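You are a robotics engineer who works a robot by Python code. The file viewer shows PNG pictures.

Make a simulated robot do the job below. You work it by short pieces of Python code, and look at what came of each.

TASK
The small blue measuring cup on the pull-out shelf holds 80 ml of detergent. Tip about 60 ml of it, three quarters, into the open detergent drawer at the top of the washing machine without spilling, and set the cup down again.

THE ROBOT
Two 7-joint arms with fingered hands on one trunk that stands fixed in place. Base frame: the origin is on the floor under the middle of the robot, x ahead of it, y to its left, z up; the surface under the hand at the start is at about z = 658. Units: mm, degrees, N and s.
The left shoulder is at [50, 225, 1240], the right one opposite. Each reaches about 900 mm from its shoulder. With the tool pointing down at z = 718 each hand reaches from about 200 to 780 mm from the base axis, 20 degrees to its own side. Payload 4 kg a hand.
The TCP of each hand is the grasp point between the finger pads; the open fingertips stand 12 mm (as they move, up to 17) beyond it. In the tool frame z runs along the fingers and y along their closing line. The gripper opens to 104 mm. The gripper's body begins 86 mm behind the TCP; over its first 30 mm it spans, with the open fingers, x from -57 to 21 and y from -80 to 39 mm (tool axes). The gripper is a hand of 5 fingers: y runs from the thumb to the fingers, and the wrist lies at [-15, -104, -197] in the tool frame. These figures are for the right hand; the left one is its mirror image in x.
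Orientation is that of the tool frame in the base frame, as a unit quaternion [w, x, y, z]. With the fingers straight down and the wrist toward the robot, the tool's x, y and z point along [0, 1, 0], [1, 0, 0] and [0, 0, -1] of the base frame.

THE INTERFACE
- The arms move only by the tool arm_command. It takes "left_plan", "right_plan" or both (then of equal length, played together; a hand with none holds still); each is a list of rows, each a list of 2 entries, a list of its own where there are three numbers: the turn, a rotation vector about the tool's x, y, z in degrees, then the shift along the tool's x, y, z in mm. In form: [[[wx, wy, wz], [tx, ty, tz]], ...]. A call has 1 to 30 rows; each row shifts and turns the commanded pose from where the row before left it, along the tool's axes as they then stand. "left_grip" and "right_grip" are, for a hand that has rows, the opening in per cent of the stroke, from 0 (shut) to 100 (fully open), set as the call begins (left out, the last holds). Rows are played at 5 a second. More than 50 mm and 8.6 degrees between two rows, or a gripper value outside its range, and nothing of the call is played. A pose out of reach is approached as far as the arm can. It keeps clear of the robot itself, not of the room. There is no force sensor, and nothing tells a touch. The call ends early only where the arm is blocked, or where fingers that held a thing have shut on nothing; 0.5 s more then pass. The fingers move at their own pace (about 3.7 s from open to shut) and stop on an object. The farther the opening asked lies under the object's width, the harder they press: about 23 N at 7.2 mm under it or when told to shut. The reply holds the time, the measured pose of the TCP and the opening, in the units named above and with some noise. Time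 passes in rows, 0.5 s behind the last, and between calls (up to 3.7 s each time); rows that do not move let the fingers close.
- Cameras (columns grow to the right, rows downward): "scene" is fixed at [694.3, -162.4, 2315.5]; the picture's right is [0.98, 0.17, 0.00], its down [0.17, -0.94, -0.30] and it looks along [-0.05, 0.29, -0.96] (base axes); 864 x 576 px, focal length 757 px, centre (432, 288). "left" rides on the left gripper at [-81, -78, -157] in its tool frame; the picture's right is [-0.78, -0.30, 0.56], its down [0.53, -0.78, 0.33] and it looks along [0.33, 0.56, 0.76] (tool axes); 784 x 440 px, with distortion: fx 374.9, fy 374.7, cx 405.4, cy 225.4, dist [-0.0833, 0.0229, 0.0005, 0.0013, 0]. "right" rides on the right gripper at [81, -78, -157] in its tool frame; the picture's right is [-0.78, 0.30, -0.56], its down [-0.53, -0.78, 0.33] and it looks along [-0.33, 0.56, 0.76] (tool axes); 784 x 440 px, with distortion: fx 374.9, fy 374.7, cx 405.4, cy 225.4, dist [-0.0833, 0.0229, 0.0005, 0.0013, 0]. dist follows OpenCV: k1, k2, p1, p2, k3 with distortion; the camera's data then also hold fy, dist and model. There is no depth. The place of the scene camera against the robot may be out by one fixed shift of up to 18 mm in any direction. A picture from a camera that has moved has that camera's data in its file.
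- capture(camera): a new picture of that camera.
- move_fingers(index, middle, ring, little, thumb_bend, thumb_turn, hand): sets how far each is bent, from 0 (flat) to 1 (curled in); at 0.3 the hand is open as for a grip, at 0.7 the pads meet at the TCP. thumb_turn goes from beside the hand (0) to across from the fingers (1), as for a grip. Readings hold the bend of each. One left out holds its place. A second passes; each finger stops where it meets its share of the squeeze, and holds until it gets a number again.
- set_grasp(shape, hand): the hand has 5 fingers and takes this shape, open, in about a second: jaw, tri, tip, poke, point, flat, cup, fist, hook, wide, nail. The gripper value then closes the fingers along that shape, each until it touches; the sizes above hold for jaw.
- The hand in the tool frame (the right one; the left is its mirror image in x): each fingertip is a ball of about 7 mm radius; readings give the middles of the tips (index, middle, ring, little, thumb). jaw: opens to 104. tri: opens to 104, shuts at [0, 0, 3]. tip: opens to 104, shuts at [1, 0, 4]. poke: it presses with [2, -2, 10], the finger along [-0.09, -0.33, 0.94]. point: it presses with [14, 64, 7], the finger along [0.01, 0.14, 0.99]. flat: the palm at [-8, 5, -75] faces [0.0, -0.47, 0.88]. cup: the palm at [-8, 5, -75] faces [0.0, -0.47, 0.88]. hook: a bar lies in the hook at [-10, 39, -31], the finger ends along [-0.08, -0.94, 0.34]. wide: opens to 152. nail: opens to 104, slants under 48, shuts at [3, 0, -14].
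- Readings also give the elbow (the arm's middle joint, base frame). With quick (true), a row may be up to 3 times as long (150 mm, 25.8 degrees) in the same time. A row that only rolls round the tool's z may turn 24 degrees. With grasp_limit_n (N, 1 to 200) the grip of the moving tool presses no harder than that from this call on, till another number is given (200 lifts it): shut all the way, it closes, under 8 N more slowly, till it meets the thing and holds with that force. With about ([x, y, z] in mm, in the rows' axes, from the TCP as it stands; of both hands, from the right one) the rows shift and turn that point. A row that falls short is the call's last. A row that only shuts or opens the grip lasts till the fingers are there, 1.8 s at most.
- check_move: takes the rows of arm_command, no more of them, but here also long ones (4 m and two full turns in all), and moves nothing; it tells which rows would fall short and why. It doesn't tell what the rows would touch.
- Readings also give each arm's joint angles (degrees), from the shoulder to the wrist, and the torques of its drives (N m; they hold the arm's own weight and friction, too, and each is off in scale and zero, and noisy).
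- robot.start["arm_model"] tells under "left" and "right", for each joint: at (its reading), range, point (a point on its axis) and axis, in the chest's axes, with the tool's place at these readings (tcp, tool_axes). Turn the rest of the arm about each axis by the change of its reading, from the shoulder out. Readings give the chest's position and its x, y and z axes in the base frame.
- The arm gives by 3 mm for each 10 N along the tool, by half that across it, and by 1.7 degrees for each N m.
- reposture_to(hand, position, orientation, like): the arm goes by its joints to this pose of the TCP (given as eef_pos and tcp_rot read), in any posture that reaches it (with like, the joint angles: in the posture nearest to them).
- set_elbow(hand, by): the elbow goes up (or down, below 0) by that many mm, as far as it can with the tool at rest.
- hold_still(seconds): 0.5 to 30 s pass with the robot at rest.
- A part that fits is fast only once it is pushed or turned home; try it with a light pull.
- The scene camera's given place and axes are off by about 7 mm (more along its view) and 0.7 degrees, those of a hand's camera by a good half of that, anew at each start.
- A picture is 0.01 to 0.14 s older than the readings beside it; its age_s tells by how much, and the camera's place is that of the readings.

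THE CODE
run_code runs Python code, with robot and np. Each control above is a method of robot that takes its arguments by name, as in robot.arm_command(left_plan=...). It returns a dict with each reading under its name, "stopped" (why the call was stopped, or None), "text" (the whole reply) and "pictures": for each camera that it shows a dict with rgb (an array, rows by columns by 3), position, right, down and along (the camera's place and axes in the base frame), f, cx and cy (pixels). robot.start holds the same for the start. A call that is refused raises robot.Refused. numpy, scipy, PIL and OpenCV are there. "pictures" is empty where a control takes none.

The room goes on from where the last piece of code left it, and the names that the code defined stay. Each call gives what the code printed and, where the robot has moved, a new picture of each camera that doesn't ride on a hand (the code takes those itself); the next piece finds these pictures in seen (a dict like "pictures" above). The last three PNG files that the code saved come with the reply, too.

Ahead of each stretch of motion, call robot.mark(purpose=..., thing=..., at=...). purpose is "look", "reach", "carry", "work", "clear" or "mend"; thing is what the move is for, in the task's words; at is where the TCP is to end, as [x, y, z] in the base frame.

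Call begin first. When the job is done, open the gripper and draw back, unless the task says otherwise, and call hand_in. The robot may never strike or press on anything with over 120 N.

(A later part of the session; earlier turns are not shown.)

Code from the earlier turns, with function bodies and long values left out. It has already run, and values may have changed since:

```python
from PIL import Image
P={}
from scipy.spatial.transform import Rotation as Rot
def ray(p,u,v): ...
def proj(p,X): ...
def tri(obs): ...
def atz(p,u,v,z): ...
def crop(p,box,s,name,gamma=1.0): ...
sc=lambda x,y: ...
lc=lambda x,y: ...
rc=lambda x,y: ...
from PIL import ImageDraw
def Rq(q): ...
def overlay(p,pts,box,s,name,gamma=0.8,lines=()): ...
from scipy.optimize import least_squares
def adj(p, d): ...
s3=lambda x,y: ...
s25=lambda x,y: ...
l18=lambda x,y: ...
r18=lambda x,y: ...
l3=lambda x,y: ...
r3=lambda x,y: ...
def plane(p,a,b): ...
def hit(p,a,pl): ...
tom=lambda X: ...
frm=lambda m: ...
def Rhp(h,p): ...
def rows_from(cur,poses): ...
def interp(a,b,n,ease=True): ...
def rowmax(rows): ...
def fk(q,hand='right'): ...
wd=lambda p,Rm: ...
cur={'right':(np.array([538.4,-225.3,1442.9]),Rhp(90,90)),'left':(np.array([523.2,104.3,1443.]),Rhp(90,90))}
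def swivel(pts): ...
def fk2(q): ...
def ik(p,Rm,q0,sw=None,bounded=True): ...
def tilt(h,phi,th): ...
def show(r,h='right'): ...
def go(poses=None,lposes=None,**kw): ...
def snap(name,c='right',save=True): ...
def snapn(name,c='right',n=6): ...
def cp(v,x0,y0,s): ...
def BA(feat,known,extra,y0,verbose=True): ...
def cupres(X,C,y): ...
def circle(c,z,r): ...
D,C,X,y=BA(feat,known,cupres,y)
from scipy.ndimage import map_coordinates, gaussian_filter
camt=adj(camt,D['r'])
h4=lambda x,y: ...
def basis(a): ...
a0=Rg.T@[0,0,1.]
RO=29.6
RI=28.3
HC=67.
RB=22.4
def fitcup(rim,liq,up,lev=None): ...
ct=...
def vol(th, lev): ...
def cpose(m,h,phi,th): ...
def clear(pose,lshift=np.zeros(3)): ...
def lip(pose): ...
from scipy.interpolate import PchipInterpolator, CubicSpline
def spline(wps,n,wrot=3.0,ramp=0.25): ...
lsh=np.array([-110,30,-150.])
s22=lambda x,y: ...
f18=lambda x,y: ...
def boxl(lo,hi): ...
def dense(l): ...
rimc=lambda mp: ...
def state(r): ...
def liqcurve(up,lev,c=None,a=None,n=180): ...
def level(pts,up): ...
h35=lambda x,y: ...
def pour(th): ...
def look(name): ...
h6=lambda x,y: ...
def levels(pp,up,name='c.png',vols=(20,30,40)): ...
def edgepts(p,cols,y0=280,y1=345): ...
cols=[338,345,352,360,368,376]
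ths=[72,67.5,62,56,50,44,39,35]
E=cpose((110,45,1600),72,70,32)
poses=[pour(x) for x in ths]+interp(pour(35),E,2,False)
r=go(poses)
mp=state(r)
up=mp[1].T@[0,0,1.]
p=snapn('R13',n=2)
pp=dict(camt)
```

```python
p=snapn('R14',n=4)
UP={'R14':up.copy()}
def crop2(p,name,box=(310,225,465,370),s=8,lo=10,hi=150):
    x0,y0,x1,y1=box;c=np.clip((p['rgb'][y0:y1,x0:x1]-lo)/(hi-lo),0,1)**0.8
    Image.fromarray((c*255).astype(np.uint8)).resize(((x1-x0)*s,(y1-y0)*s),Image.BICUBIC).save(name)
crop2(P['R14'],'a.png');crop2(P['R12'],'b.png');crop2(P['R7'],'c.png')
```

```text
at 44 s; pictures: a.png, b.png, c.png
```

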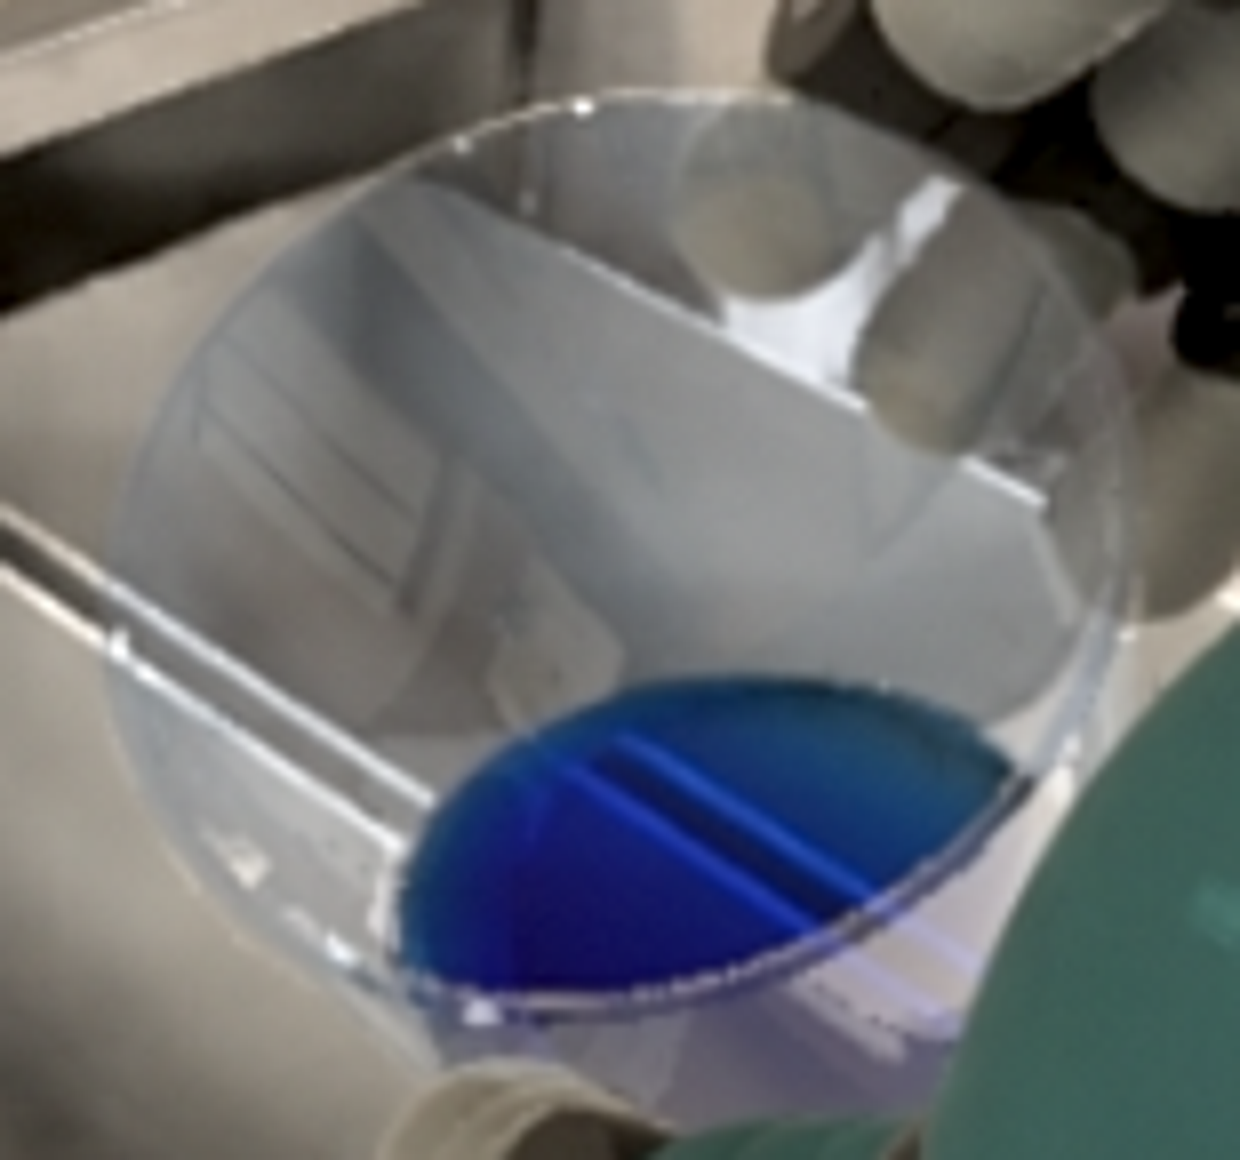

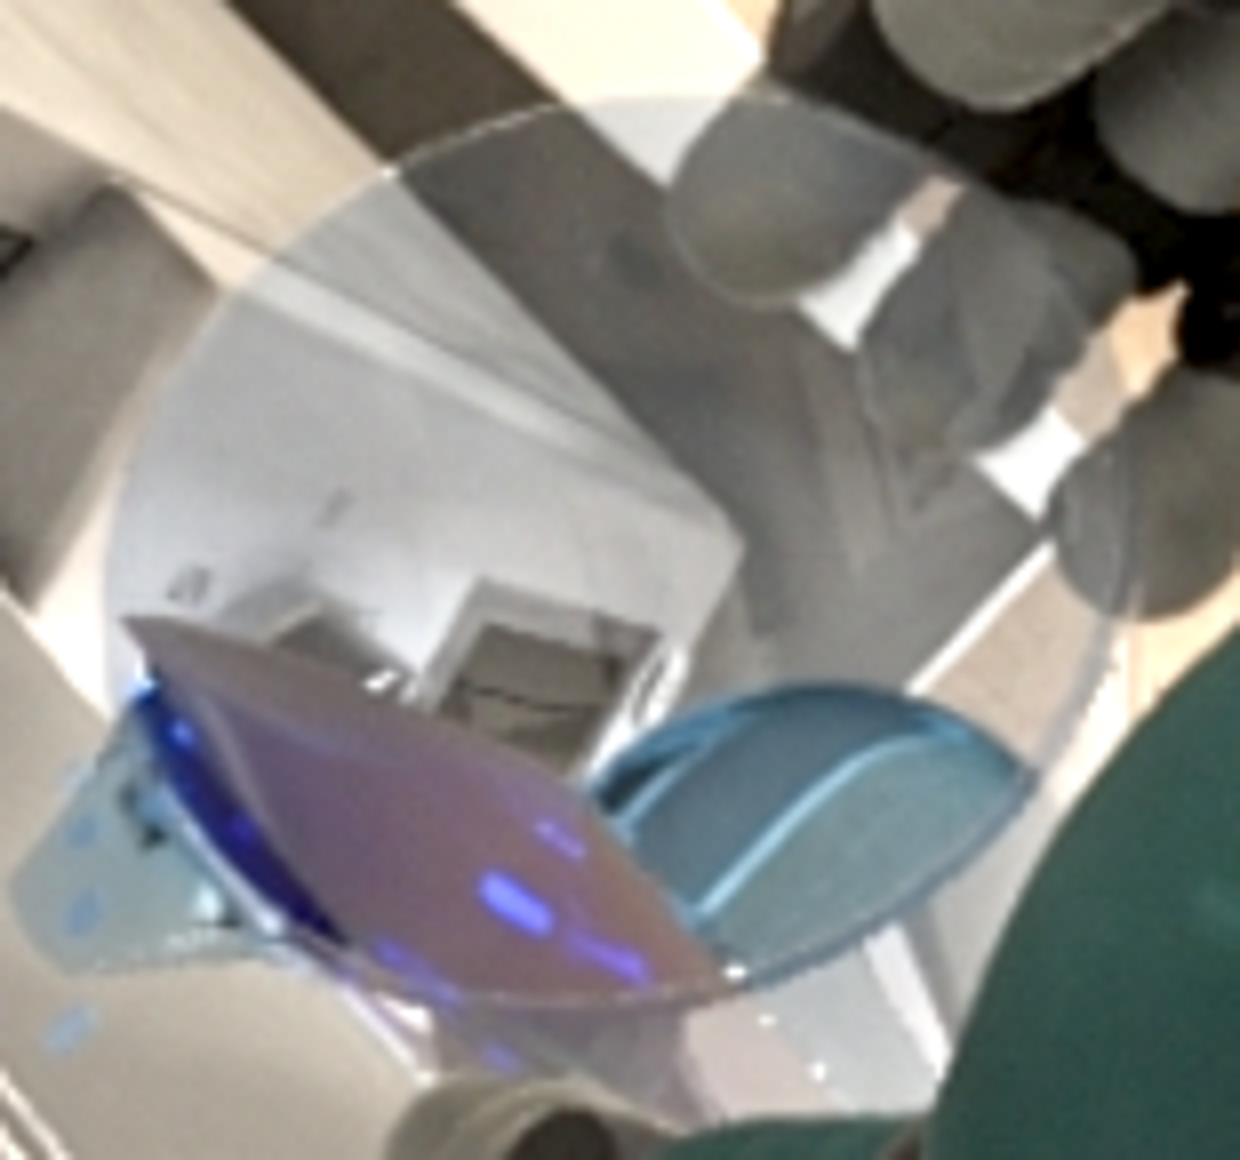

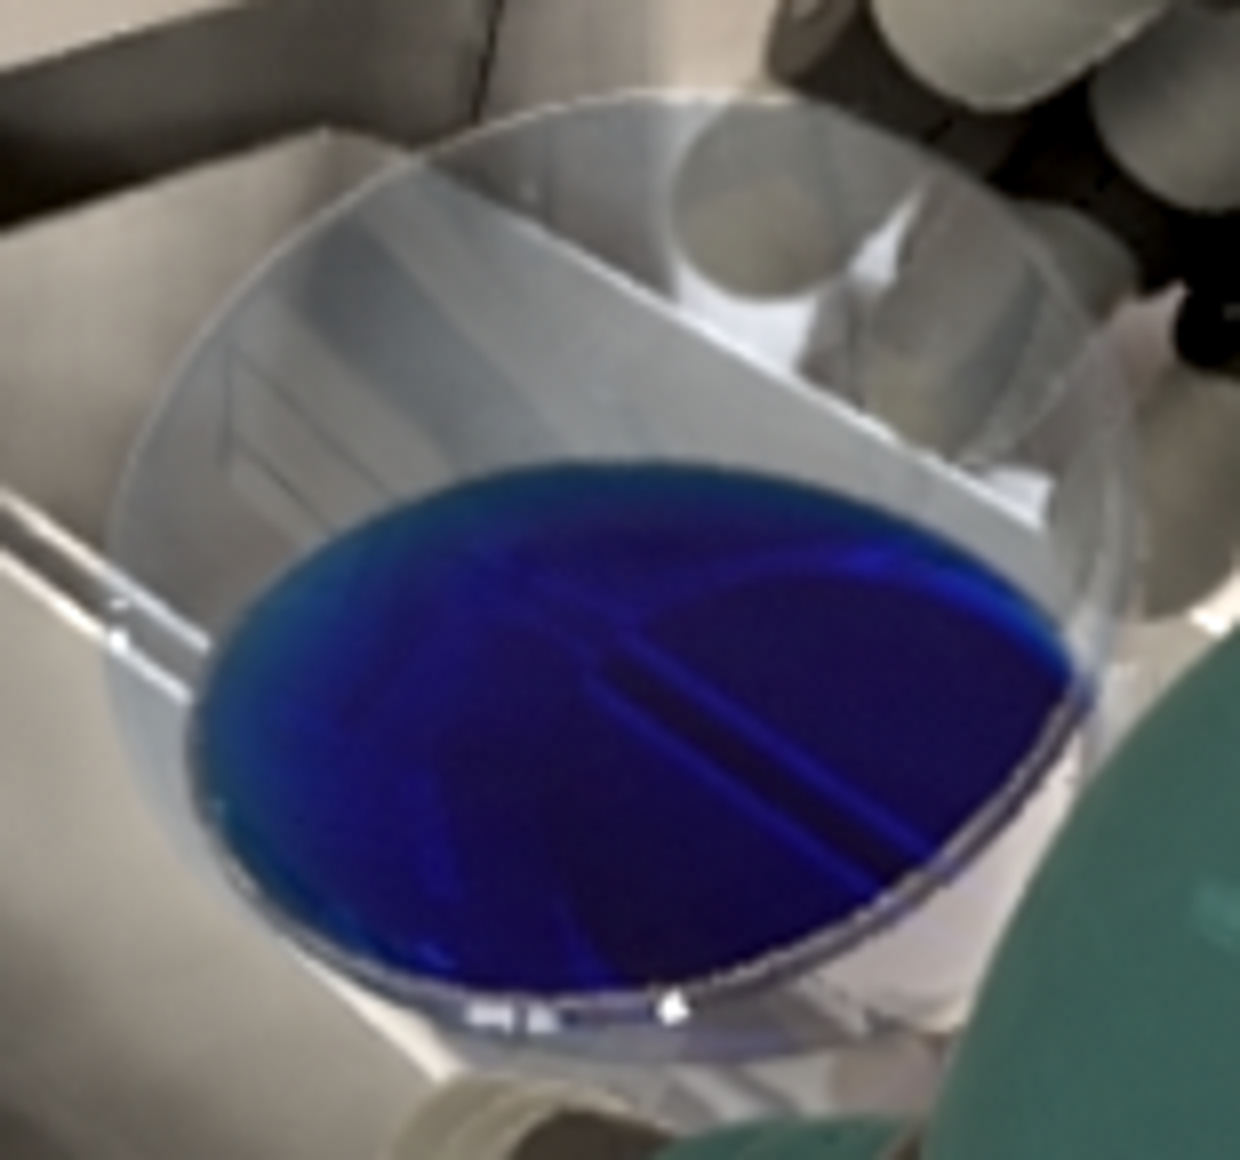

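```python
Nt=np.array([[-0.7771,0.2955,-0.5557],[-0.5337,-0.7772,0.3332],[-0.3334,0.5555,0.7618]])
def upof(n):
    u=np.array([P[n]['right'][2],P[n]['down'][2],P[n]['along'][2]])@Nt;return u/np.linalg.norm(u)
h8=lambda x,y:(310+x/8-.5,225+y/8-.5)
rimP=[h8(*q) for q in [(102,620),(122,480),(190,330),(290,228),(400,160),(520,108),(680,86),(810,100),(920,148),(1030,240),(1100,345),(1136,500),(1112,650),(1035,790),(920,905),(780,980),(640,1018),(540,1024),(135,775),(215,895)]]
rimI=[h8(*q) for q in [(540,990),(700,976),(860,903),(960,820),(1050,712)]]
botP=[h8(*q) for q in [(590,780),(650,728),(740,692),(830,680),(910,692),(975,722),(1020,760)]]
LQ={'R7':[h8(*q) for q in [(186,745),(207,660),(270,572),(380,507),(500,470),(630,459),(780,473),(900,515),(1000,580),(1060,648),(215,840),(290,920),(680,1062),(560,1058)]],
'R14':[h8(*q) for q in [(398,930),(405,870),(445,803),(520,742),(620,692),(750,673),(420,1005)]],
'R12':[h8(*q) for q in [(135,618),(260,640),(400,692),(480,735),(560,778)]],
'R10':[h6(*q) for q in [(200,463),(290,456),(400,472),(500,500),(590,535)]]}
botchord=[h8(*q) for q in [(630,860),(690,930)]]
def volg(th,lev,RI,RB,HC):
    z=(np.arange(300)+.5)/300*HC-HC;r=RI+z*(RI-RB)/HC
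    d=np.clip((z*np.cos(th)-lev)/np.sin(th)/r,-1,1)
    return np.sum(r*r*(np.arccos(d)-d*np.sqrt(1-d*d)))*HC/300/1000
def jointfit(men,leansd=1.0):
    b1,b2=basis(a0)
    def un(x):
        a=a0+np.radians(x[3])*b1+np.radians(x[4])*b2;a/=np.linalg.norm(a)
        V={n:volg(np.arccos(upof(n)@a),l-men,*x[5:8]) for n,l in zip(LQ,x[8:])}
        return x[:3],a,V
    def res(x):
        c,a,V=un(x);ri,rb,hc=x[5:8];r=[]
        for q in rimP: r.append((np.linalg.norm(hit(camt,q,(c,a))-c)-RO)/.3)
        for q in botP: r.append((np.linalg.norm(hit(camt,q,(c-a*(hc-0.5),a))-(c-a*(hc-.5)))-rb)/.4)
        for n,l in zip(LQ,x[8:]):
            u=upof(n)
            for q in LQ[n]:
                Q=hit(camt,q,(c+u*l,u))-c;s=Q@a
                r.append((np.linalg.norm(Q-s*a)-(ri+s*(ri-rb)/hc))/.5)
        r+=[(x[3]-0.8)/leansd,(x[4]-1.05)/leansd,(V['R7']-80)/1.5,(volg(0.02,-24.5-men,ri,rb,hc)-80)/1.5,(hc-67)/3,(ri-24.5*(ri-rb)/hc-26.1)/.2]
        return np.array(r)
    s=least_squares(res,np.r_[ct,0.8,1,RI,RB,HC,-21,-45,-24,-21],loss='soft_l1')
    c,a,V=un(s.x)
    print('men',men,'cost',round(s.cost,1),'c',c,'lean',s.x[3:5],'RI,RB,HC',s.x[5:8],{k:round(v,1) for k,v in V.items()})
    return s
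for men in (0,0.7,1.4): s=jointfit(men)
print(s.fun.round(1))
s=jointfit(0.7,3)
```

```text
men 0 cost 12.7 c [ 15.4   -0.36 -10.13] lean [3.22 0.37] RI,RB,HC [28.69 22.09 67.57] {'R7': np.float64(79.7), 'R14': np.float64(20.8), 'R12': np.float64(22.3), 'R10': np.float64(45.6)}
men 0.7 cost 13.5 c [ 15.38  -0.34 -10.06] lean [3.27 0.34] RI,RB,HC [28.68 22.25 68.04] {'R7': np.float64(79.2), 'R14': np.float64(19.9), 'R12': np.float64(20.8), 'R10': np.float64(44.0)}
men 1.4 cost 14.6 c [ 15.35  -0.32 -10.  ] lean [3.32 0.31] RI,RB,HC [28.68 22.39 68.51] {'R7': np.float64(78.6), 'R14': np.float64(19.0), 'R12': np.float64(19.3), 'R10': np.float64(42.5)}
[-0.6 -0.5  1.3  0.6 -0.7  0.3  0.3  0.7 -0.5 -1.3 -0.6  0.4  0.8  0.6  0.6 -0.1 -0.3 -0.3 -0.4  0.1 -0.2  0.3 -0.3  0.1  0.4  0.5  0.1  0.2  0.1  0.5  0.
  0.1 -0.2  0.3 -0.3 -0.9 -1.3 -0.3 -1.3  0.5  0.9 -0.2  0.3 -0.1 -0.8  0.2  0.5 -1.  -0.9  0.7  1.8 -0.1 -1.3  0.7  1.   0.5 -0.5 -1.8  2.5 -0.7 -0.9 -0.3
  0.5  1.6]
men 0.7 cost 11.9 c [15.33 -0.3  -9.97] lean [3.35 0.24] RI,RB,HC [28.72 22.18 68.19] {'R7': np.float64(79.2), 'R14': np.float64(19.9), 'R12': np.float64(20.7), 'R10': np.float64(44.0)}
at 44 s; pictures: none, as the robot has not moved
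```

```python
b1,b2=basis(a0);at2=a0+np.radians(2.7)*b1+np.radians(0.3)*b2;at2/=np.linalg.norm(at2)
Rs_=Rhp(44,41)@Rot.from_rotvec(np.cross(at2,a0)).as_matrix()
place=np.array([757.,-109,710.6])
def spline2(wps,n,r0,r1,wrot=3.0):
    ps=np.array([w[0] for w in wps]);Rs=Rot.from_matrix([w[1] for w in wps])
    d=np.sqrt(np.linalg.norm(np.diff(ps,axis=0),axis=1)**2+(wrot*np.degrees((Rs[:-1].inv()*Rs[1:]).magnitude()))**2)
    s=np.r_[0,np.cumsum(d)]/d.sum()
    x=(np.arange(n)+.5)/n;v=np.sin(np.pi/2*np.clip(np.minimum(x/r0,(1-x)/r1),0,1));u=np.clip(np.cumsum(v)/v.sum(),0,1)
    f=PchipInterpolator(s,tom(ps));rv=PchipInterpolator(s,(Rs*Rs[0].inv()).as_rotvec())
    return [(frm(f(k)),(Rot.from_rotvec(rv(k))*Rs[0]).as_matrix()) for k in u]
wps=[cur['right'],cpose((100,38,1617),69,82,29),cpose((87,16,1633),65,97,23),cpose((82,-17,1636),62,100,18),cpose((85,-58,1632),58,100,11),cpose((95,-100,1600),55,100,5),cpose((125,-130,1450),49,100,0),cpose((175,-115,1130),45,0,2),(place+[-15,-4,110],Rs_),(place+[0,0,20],Rs_)]
poses=spline2(wps,30,0.36,0.18)
ck=robot.check_move(right_plan=rows_from(cur['right'],poses))['text']
mx=rowmax(rows_from(cur['right'],poses));cl=min(clear(q,lsh)[0] for q in poses)
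print(ck,mx,cl)
if ck.startswith('every') and mx[0]<8.5 and mx[1]<50 and cl[0]>12:
    robot.mark(purpose='carry',thing='small blue measuring cup',at=place.round().tolist())
    r=go(poses);mp=state(r)
    p=snapn('R15',n=3);pp=dict(camt);pp['rgb']=p['rgb']
    overlay(pp,[],(280,160,560,440),4,'b.png',lines=[rimc((np.zeros(3),np.eye(3)))])
    crop(snapn('S15','scene',n=3),(400,450,520,560),8,'a.png',0.8)
    pl_=snapn('L15','left',n=4);uv=proj(adj(pl_,D['l']),mp[0])[0];lbox=(int(uv[0]-60),max(int(uv[1]-60),0),int(uv[0]+60),int(uv[1]+70));print(lbox)
    crop(pl_,lbox,8,'c.png',1.3)
```

```text
every row is in reach
right fingertips at the last pose, as now bent (base frame): [[785.0, -128.0, 733.0], [775.0, -135.0, 719.0], [761.0, -140.0, 712.0], [749.0, -155.0, 709.0], [736.0, -83.0, 730.0]] (np.float64(6.430435803571974), np.float64(48.6412632688837)) (17, 'cup', 'panel')
rowmax (np.float64(6.430435803571974), np.float64(48.6412632688837))
t 50.8 stopped None right pos [ 759.6 -109.4  731.3] err [ 2.6 -0.4  0.7] roterr [ 0.08 -0.04 -0.15]
 q [52.1, 10.8, -84.5, 37.6, -7.6, -28.5, 152.5] elbow [326.3, -267.5, 1028.5] width 45.8
tilt 1.97 lip [254.46 -23.24 749.86] [[5.9, 31.3, 4.5], [-12.1, 29.2, 5.1], [-26.8, 22.7, 0.2], [-42.7, 26.5, -12.3], [1.3, -34.6, 3.0]]
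(548, 76, 668, 206)
at 51 s; pictures: scene, b.png, a.png, c.png
```

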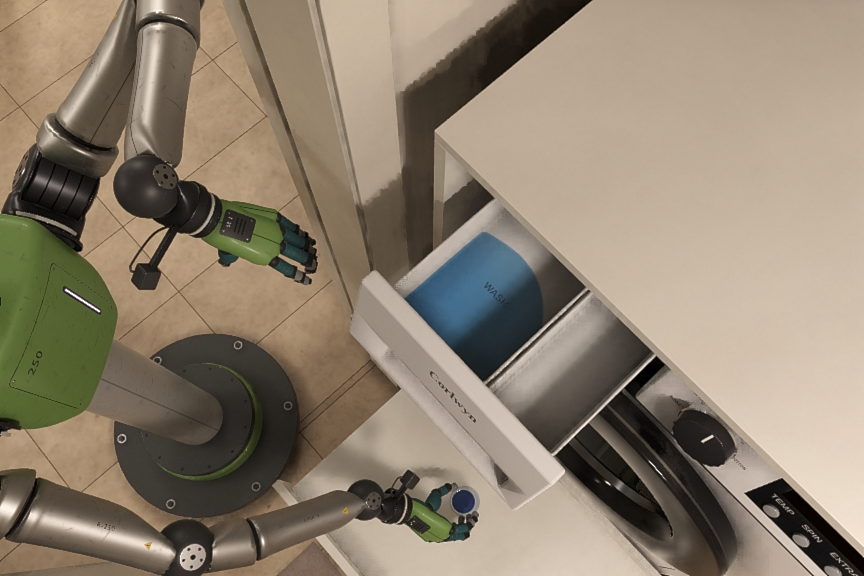

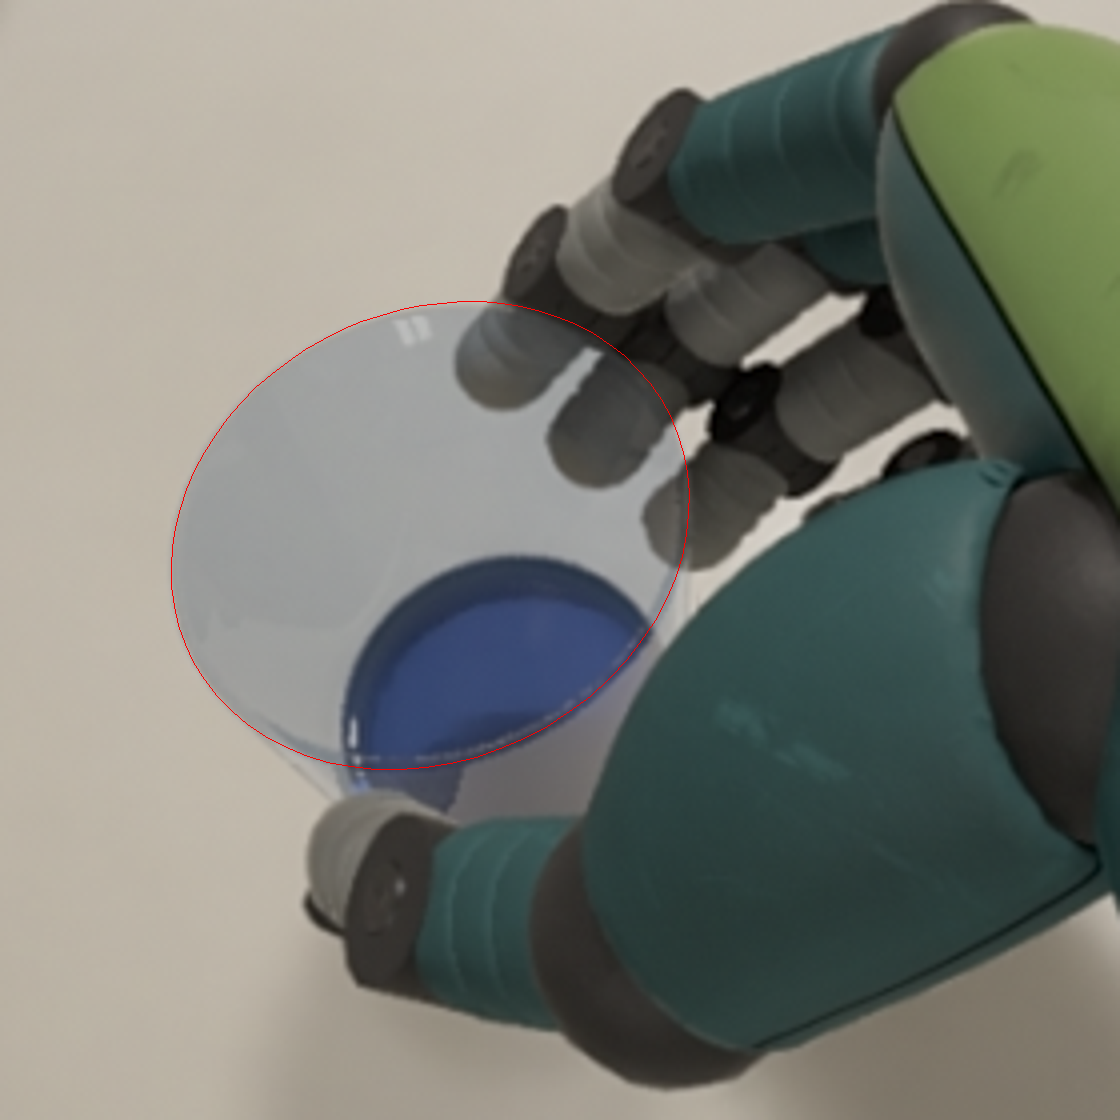

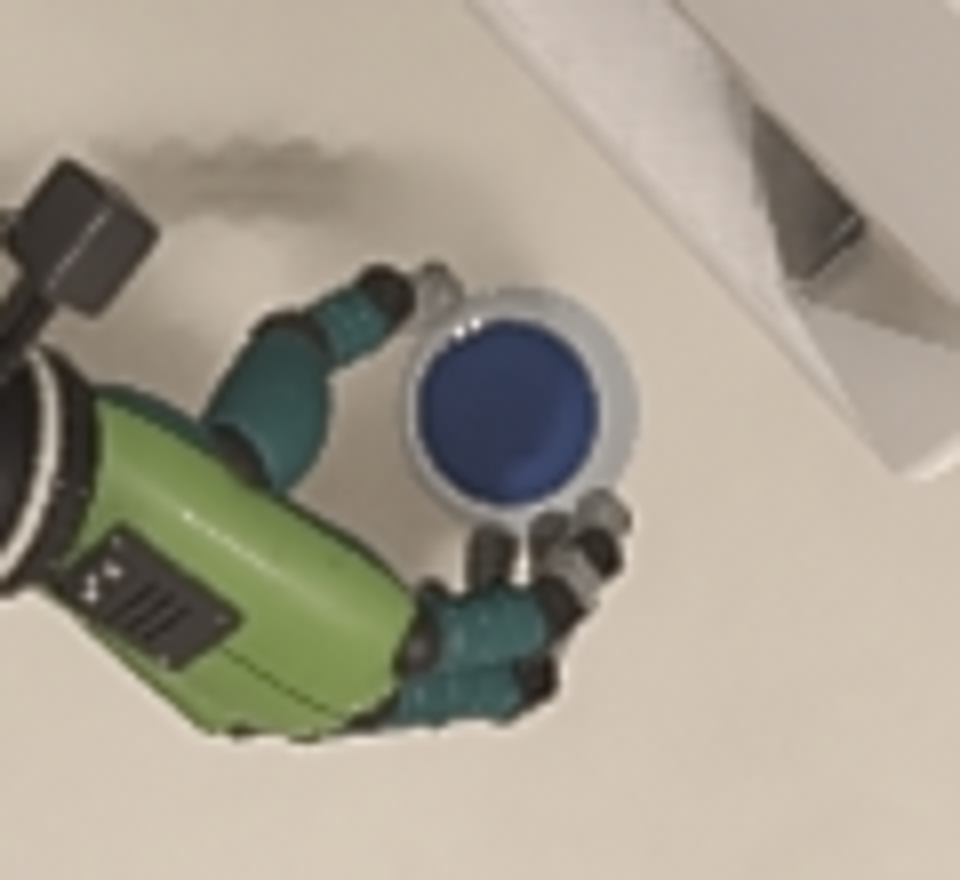

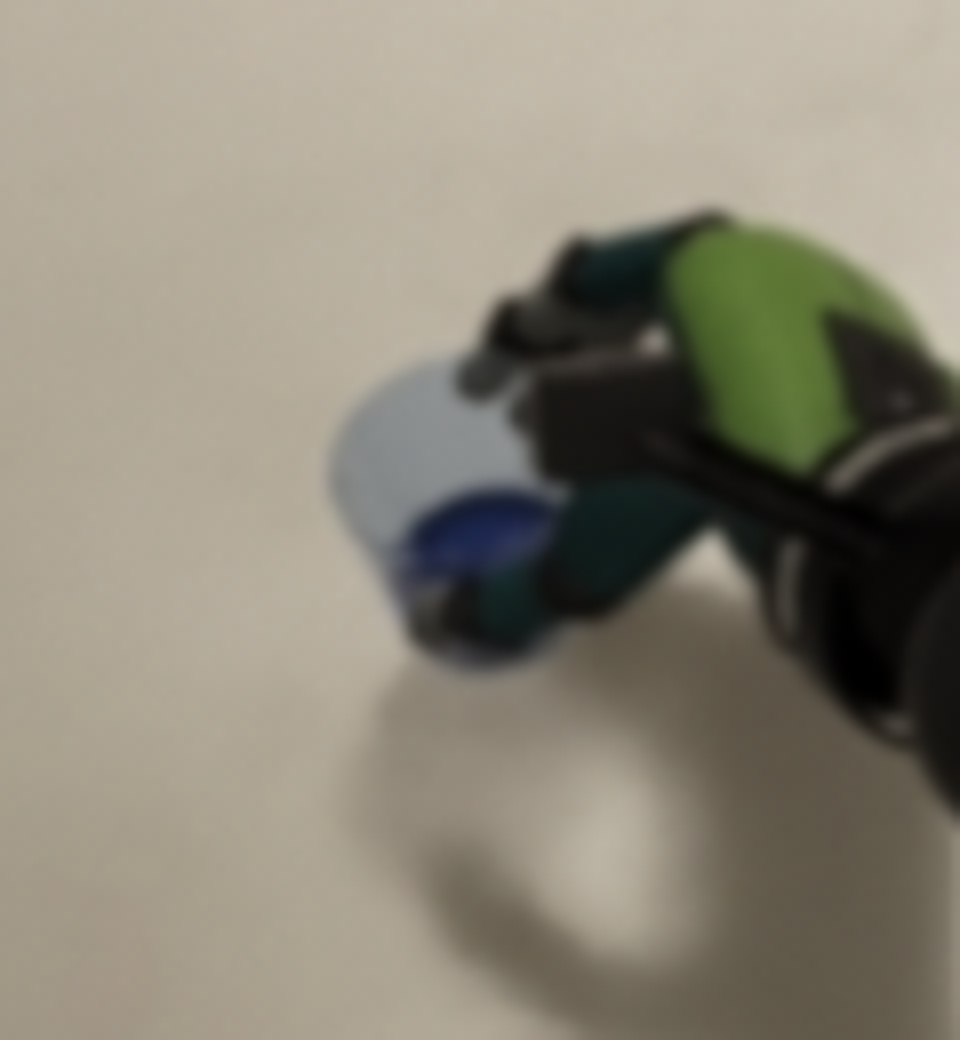

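```python
dn=(place+[0,0,-1.7],Rs_)
poses=[(place+[0,0,z],Rs_) for z in (16,10,5,2,0,-1.7)]
ck=robot.check_move(right_plan=rows_from(cur['right'],poses))['text'];print(ck)
tq0=r['right_joint torques']
robot.mark(purpose='carry',thing='small blue measuring cup',at=dn[0].round().tolist())
r=go(poses);mp=state(r);print(tq0,r['right_joint torques'])
p=snapn('R16',n=3);pp=dict(camt);pp['rgb']=p['rgb']
overlay(pp,[],(280,160,560,440),4,'b.png',lines=[rimc((np.zeros(3),np.eye(3)))])
crop(snapn('L16','left',n=4),lbox,8,'c.png',1.0)
```

```text
every row is in reach
right fingertips at the last pose, as now bent (base frame): [[785.0, -128.0, 711.0], [775.0, -134.0, 697.0], [761.0, -140.0, 690.0], [749.0, -155.0, 687.0], [736.0, -83.0, 708.0]]
rowmax (np.float64(3.677919221871176e-15), np.float64(5.999999999999999))
t 52.3 stopped None right pos [ 758.4 -109.5  709.3] err [ 1.4 -0.5  0.4] roterr [0.09 0.08 0.01]
 q [50.0, 6.5, -80.0, 28.8, -14.6, -23.8, 154.9] elbow [318.4, -245.9, 1019.3] width 45.8
tilt 2.08 lip [254.21 -24.43 727.81] [[5.9, 31.3, 4.5], [-12.1, 29.2, 5.1], [-26.8, 22.7, 0.2], [-42.7, 26.5, -12.3], [1.3, -34.6, 3.0]]
[18.17, 0.85, 3.93, 3.37, -0.65, -0.17, 0.12] [16.38, -0.11, 2.51, 3.26, -0.43, -0.22, 0.09]
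at 52 s; pictures: scene, b.png, c.png
```

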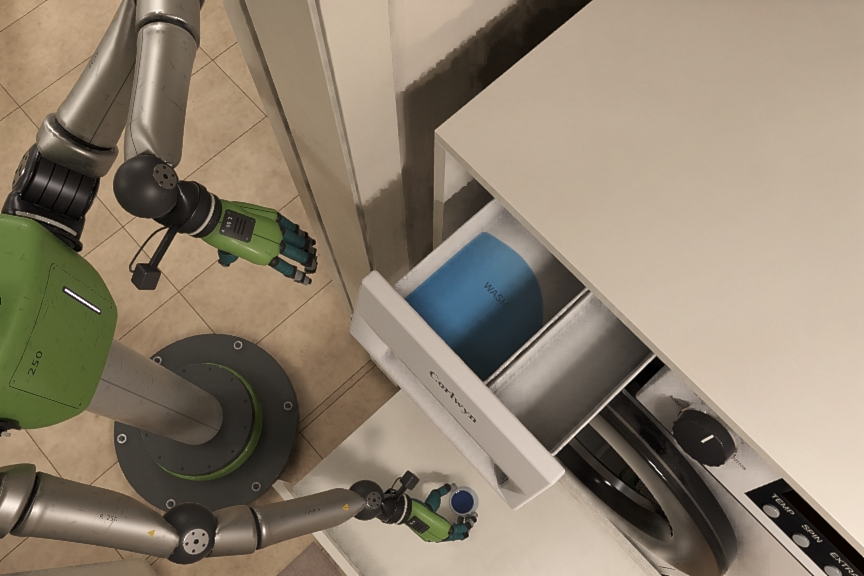

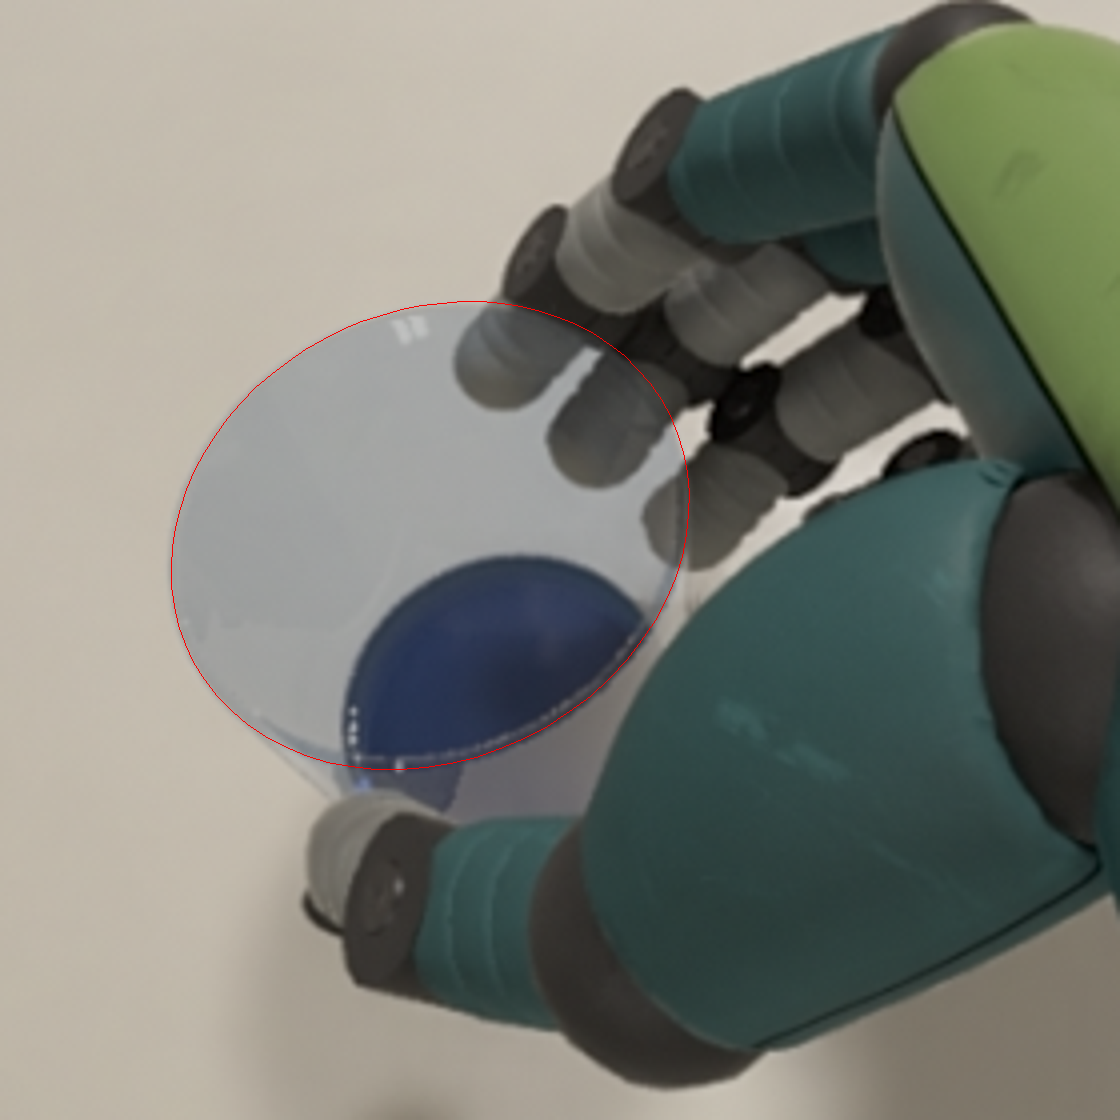

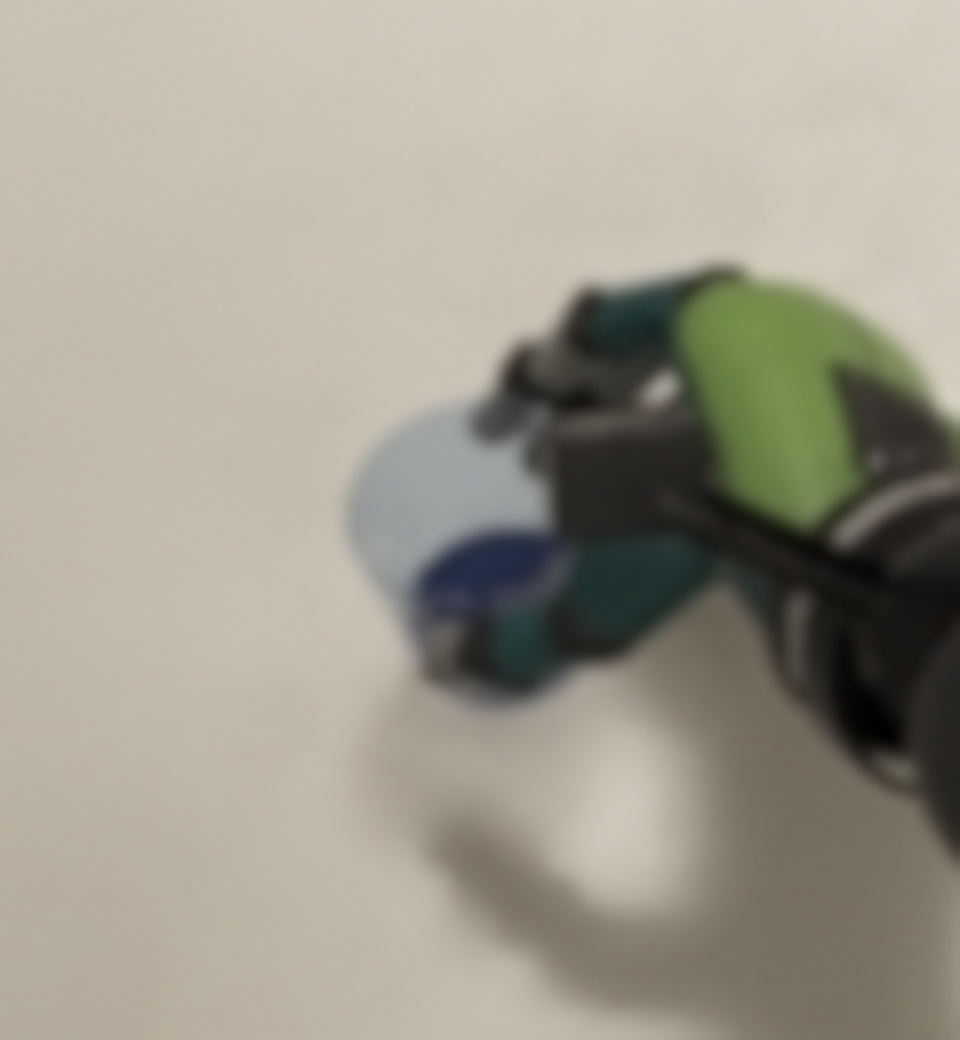

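```python
back=dn[0]-75*Rs_[:,2];end=back+[-55,-45,105]
robot.mark(purpose='clear',thing='small blue measuring cup',at=end.round().tolist())
r=go([cur['right']],right_grip=100)
if r['right_gripper_width']>85:
    r=go(spline([cur['right'],(back,Rs_),(end,Rs_)],9,ramp=0.35))
p=snapn('R17',n=5);pc=adj(p,D['r'])
uv=proj(pc,[761,-107,695])[0];rbox=(int(uv[0]-50),int(uv[1]-50),int(uv[0]+50),int(uv[1]+50));print(rbox)
crop(p,rbox,11,'b.png',0.8)
crop(snapn('L17','left',n=4),(0,0,784,440),1.6,'c.png',1.0)
crop(snapn('S17','scene',n=3),(330,170,690,530),3,'a.png',0.8)
```

```text
rowmax (np.float64(0.0), np.float64(0.0))
t 54.3 stopped None right pos [ 757.6 -109.   709. ] err [0.6 0.  0.1] roterr [ 0.12  0.14 -0.13]
 q [49.9, 6.3, -80.0, 28.4, -14.8, -23.6, 155.1] elbow [321.3, -243.9, 1014.6] width 99.8
rowmax (np.float64(6.52947696236249e-15), np.float64(29.894175616086432))
t 56.6 stopped None right pos [ 664.2 -193.8  867.8] err [ 1.39 -2.32  2.09] roterr [ 0.12  0.14 -0.13]
 q [52.7, 44.2, -79.6, 92.9, 4.0, -50.7, 141.2] elbow [260.6, -456.0, 1083.8] width 99.7
(259, 305, 359, 405)
at 57 s; pictures: scene, b.png, c.png, a.png
```

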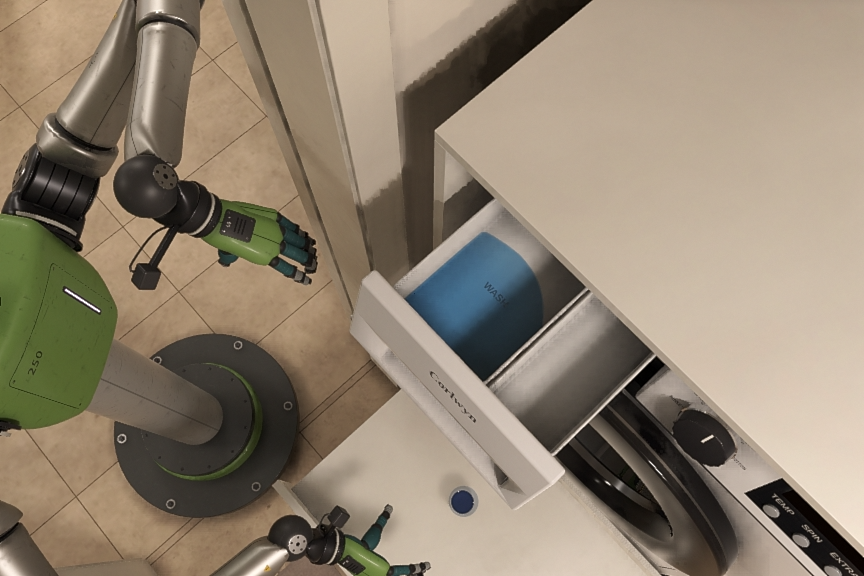

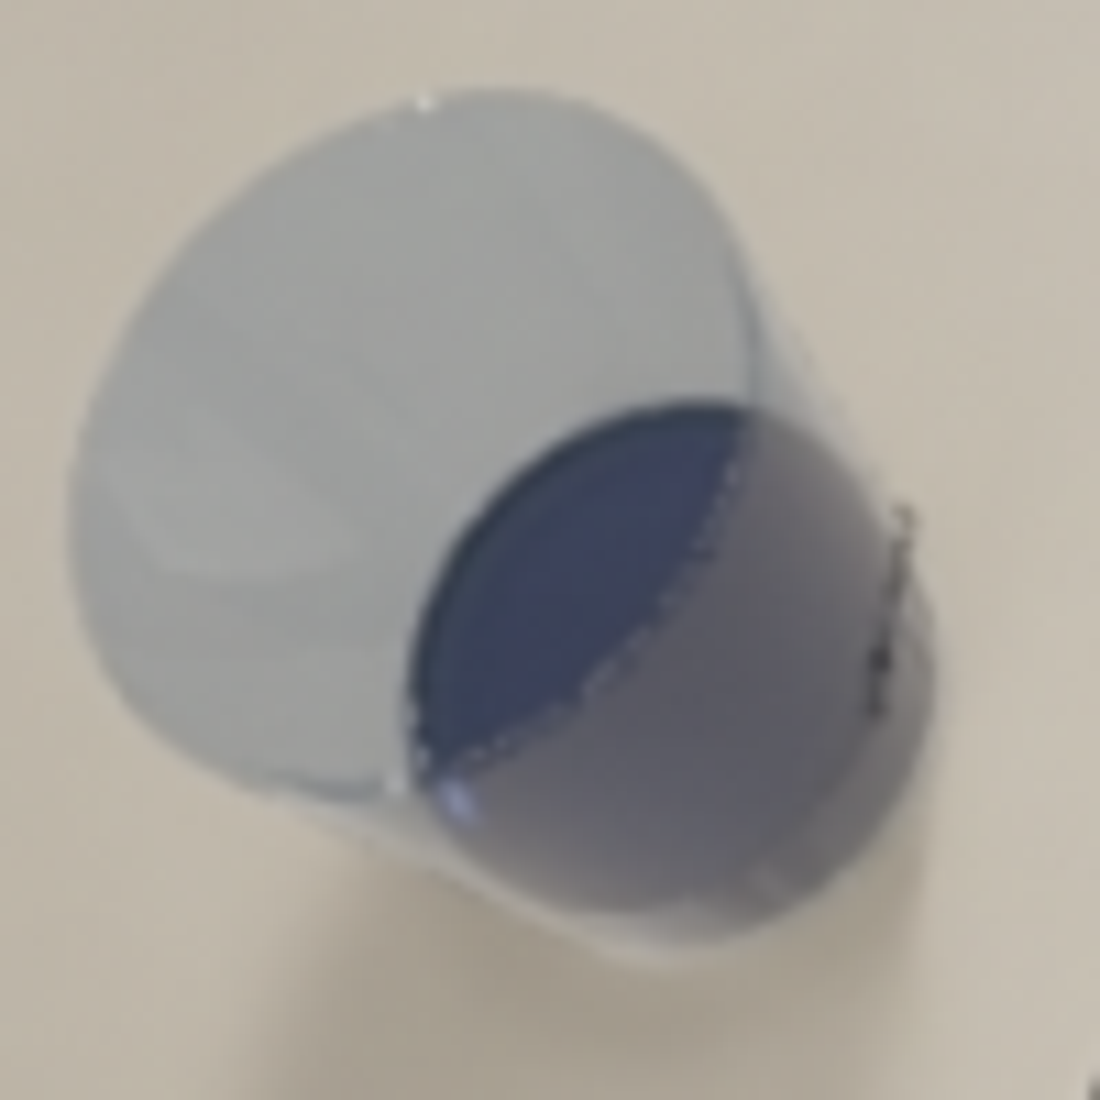

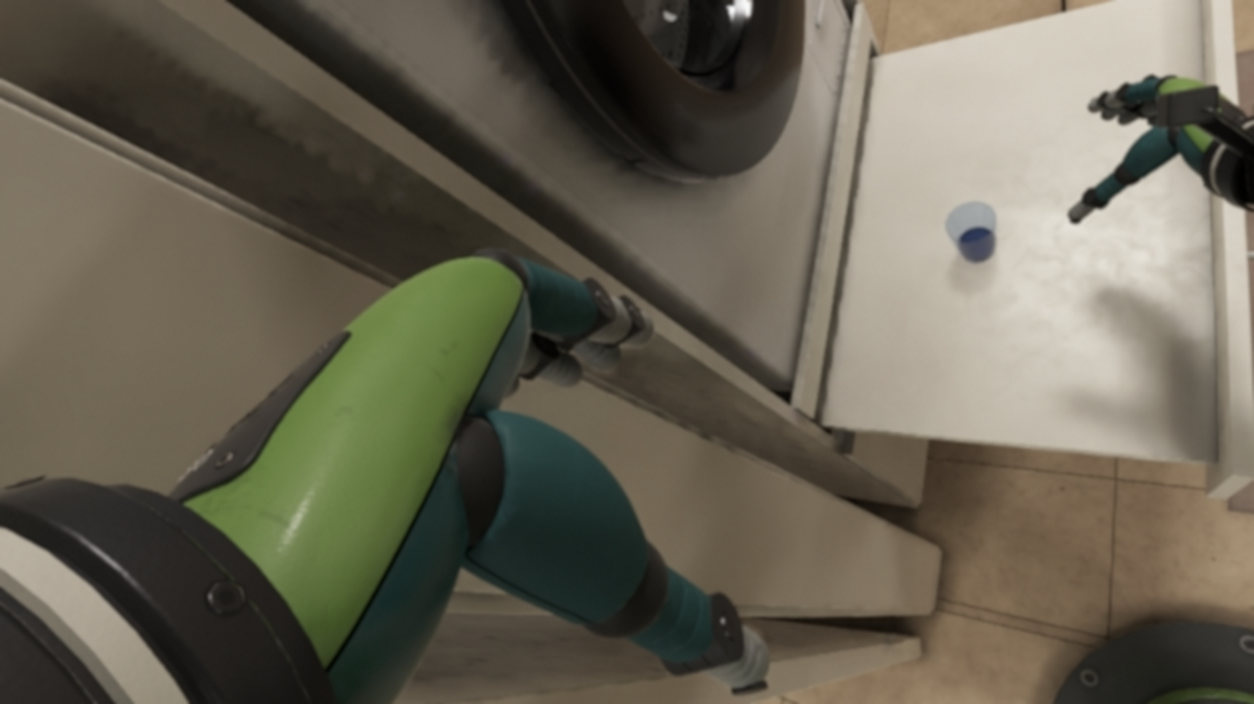

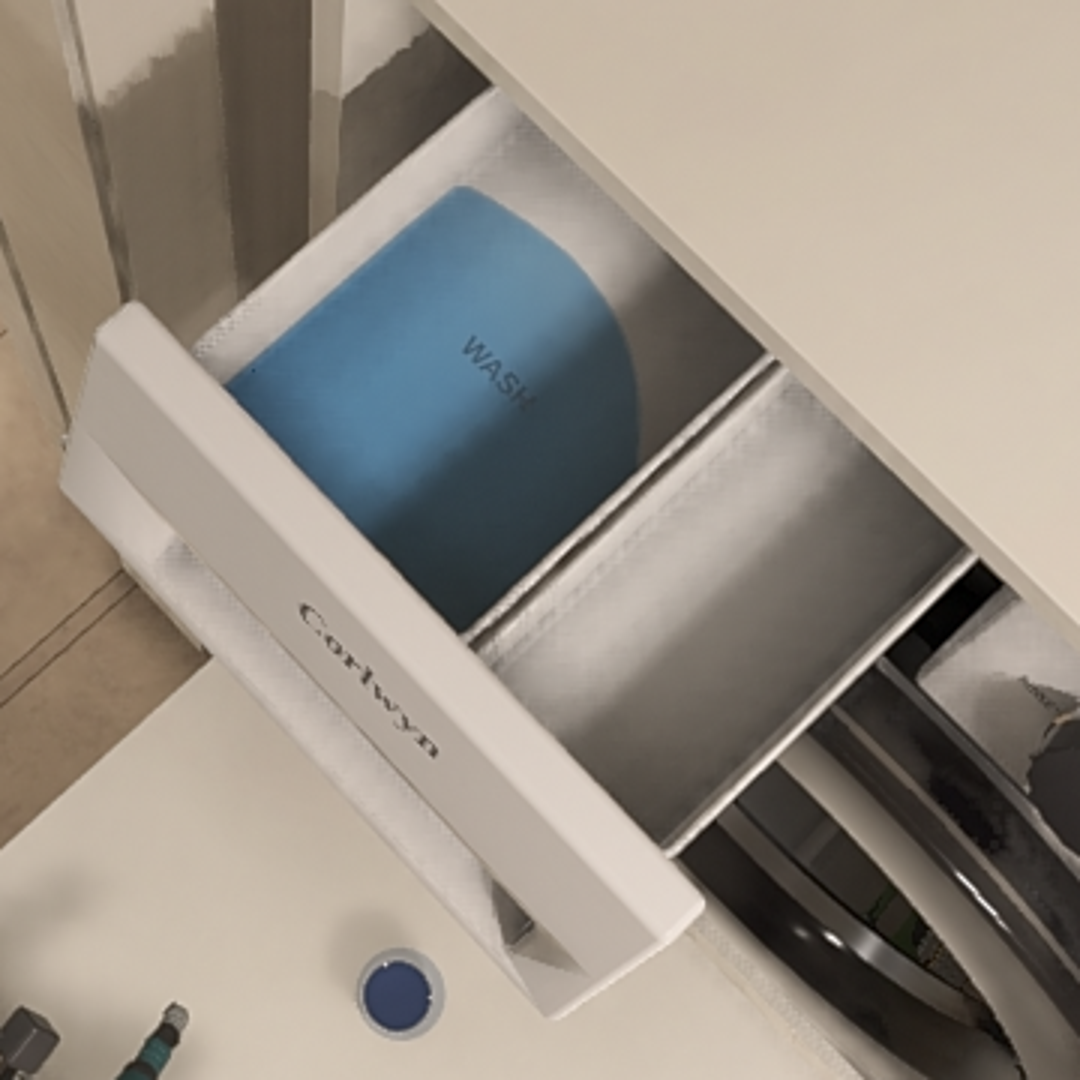

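```python
h11=lambda x,y:(259+x/11-.5,305+y/11-.5)
rim_=[(68,520),(95,385),(170,262),(280,158),(390,103),(500,86),(600,105),(690,172),(740,250),(90,645),(160,738),(260,793),(360,805),(520,748),(620,678),(700,578)]
lq_=[(405,700),(425,600),(490,505),(580,428),(690,395),(790,417),(420,790),(600,915),(730,880),(830,785),(893,640)]
def res(x):
    r=[np.linalg.norm(atz(pc,*h11(*q),x[2])[:2]-x[:2])-29.7 for q in rim_]
    r+=[np.linalg.norm(atz(pc,*h11(*q),x[2]-x[3])[:2]-x[:2])-x[4] for q in lq_]
    return r
s=least_squares(res,[761,-107,730,55,23]);print(s.x,np.round(s.fun,1))
d,rr=s.x[3:]
print('poured ml',np.pi*(d-24.55)/3*(26.15**2+26.15*rr+rr**2)/1000)
```

```text
[ 758.27 -107.57  730.45   52.88   23.37] [-0.1 -0.  -0.3  0.   0.3  0.3  0.2 -0.3 -0.3 -0.  -0.1  0.1  0.4 -0.2  0.1  0.   0.  -0.  -0.6  0.   0.4  0.3  0.1  0.3  0.1 -0.5 -0.2]
poured ml 54.63424608118502
at 57 s; pictures: none, as the robot has not moved
```

```python
def arcs(pc,cxy,z,rad,a0_,a1_,n,sign,w=2.0):
    # angles count from the side that faces away from the camera; sign +1: brighter outside
    d=np.array(cxy)-pc['position'][:2];b=np.arctan2(d[1],d[0]);A=b+np.radians(np.linspace(a0_,a1_,n))
    f=lambda A:proj(pc,np.stack([cxy[0]+rad*np.cos(A),cxy[1]+rad*np.sin(A),z+0*A],1))
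    uv=f(A);tg=f(A+1e-3)-uv;nr=np.stack([tg[:,1],-tg[:,0]],1);nr/=np.linalg.norm(nr,axis=1)[:,None]
    c=proj(pc,[cxy[0],cxy[1],z])[0];nr*=np.sign(((uv-c)*nr).sum(1))[:,None]
    im=(pc['rgb'][...,0]/255.)**2.2;ss=np.arange(-w,w+.01,0.05);out=[]
    for q,m in zip(uv,nr):
        prof=np.mean([map_coordinates(im,[q[1]+m[1]*ss+k*m[0],q[0]+m[0]*ss-k*m[1]],order=3) for k in (-1,0,1)],0)
        gq=np.gradient(prof)*sign;j=np.argmax(gq)
        if 1<j<len(ss)-2: out.append(q+m*ss[j])
    return out
res_={}
for n,cxy,zr,dl,rl in [('R2',y[:2],730.46,24.55,26.15),('R1',y[:2],730.46,24.55,26.15),('R17',[758.27,-107.57],730.45,52.9,23.37)]:
    c=C[n] if n in C else adj(P[n],D['r'])
    rimE=arcs(c,cxy,zr,29.7,-85,85,30,1)
    far=arcs(c,cxy,zr-dl,rl,*((-70,70) if dl<40 else (-45,45)),24,1)
    botE=arcs(c,cxy,zr-67.3,22,140,220,14,1,1.6)
    near=arcs(c,cxy,zr-dl,rl,150,210,14,1,1.6)
    res_[n]=(c,rimE,far,botE,near)
    s=least_squares(lambda x:[np.linalg.norm(atz(c,*q,x[2])[:2]-x[:2])-29.7 for q in rimE],[*cxy,zr],loss='soft_l1',f_scale=.2)
    x=s.x;out=[]
    for ri,k in ((28.5,0.098),(28.5,0.09),(28.7,0.105)):
        dd=[least_squares(lambda d:[np.linalg.norm(atz(c,*q,x[2]-d[0])[:2]-x[:2])-(ri-k*d[0]) for q in E_],[d0],loss='soft_l1',f_scale=.2).x[0] for E_,d0 in ((far,dl),(near,dl),(botE,67))]
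        out.append(np.round(dd,1).tolist())
    print(n,x,np.std(s.fun).round(2),'far, near, bottom depth',out)
def marks(n,box,s,name):
    c,*Es=res_[n];x0,y0,x1,y1=box
    im=Image.fromarray((255*(c['rgb'][y0:y1,x0:x1]/255)**.8).astype(np.uint8)).resize(((x1-x0)*s,(y1-y0)*s),Image.BICUBIC);d=ImageDraw.Draw(im)
    for E_ in Es:
        for q in E_:
            u,v=(q[0]+.5-x0)*s,(q[1]+.5-y0)*s;d.ellipse([u-2,v-2,u+2,v+2],outline=(255,0,0))
    im.save(name)
marks('R2',(260,246,410,396),7,'a.png');marks('R17',rbox,11,'b.png')
crop(P['L17'],(577,115,637,175),16,'c.png',1.0)
```

```text
R2 [ 767.25 -104.51  730.32] 0.1 far, near, bottom depth [[24.0, 23.8, 69.2], [24.2, 23.3, 67.5], [24.0, 23.7, 70.1]]
R1 [ 766.58 -105.06  731.81] 0.1 far, near, bottom depth [[23.8, 24.4, 69.7], [24.1, 24.0, 68.2], [23.9, 24.4, 70.5]]
R17 [ 757.91 -107.66  730.67] 0.24 far, near, bottom depth [[52.4, 53.4, 68.6], [53.0, 52.2, 67.0], [52.2, 53.9, 69.4]]
at 57 s; pictures: a.png, b.png, c.png
```

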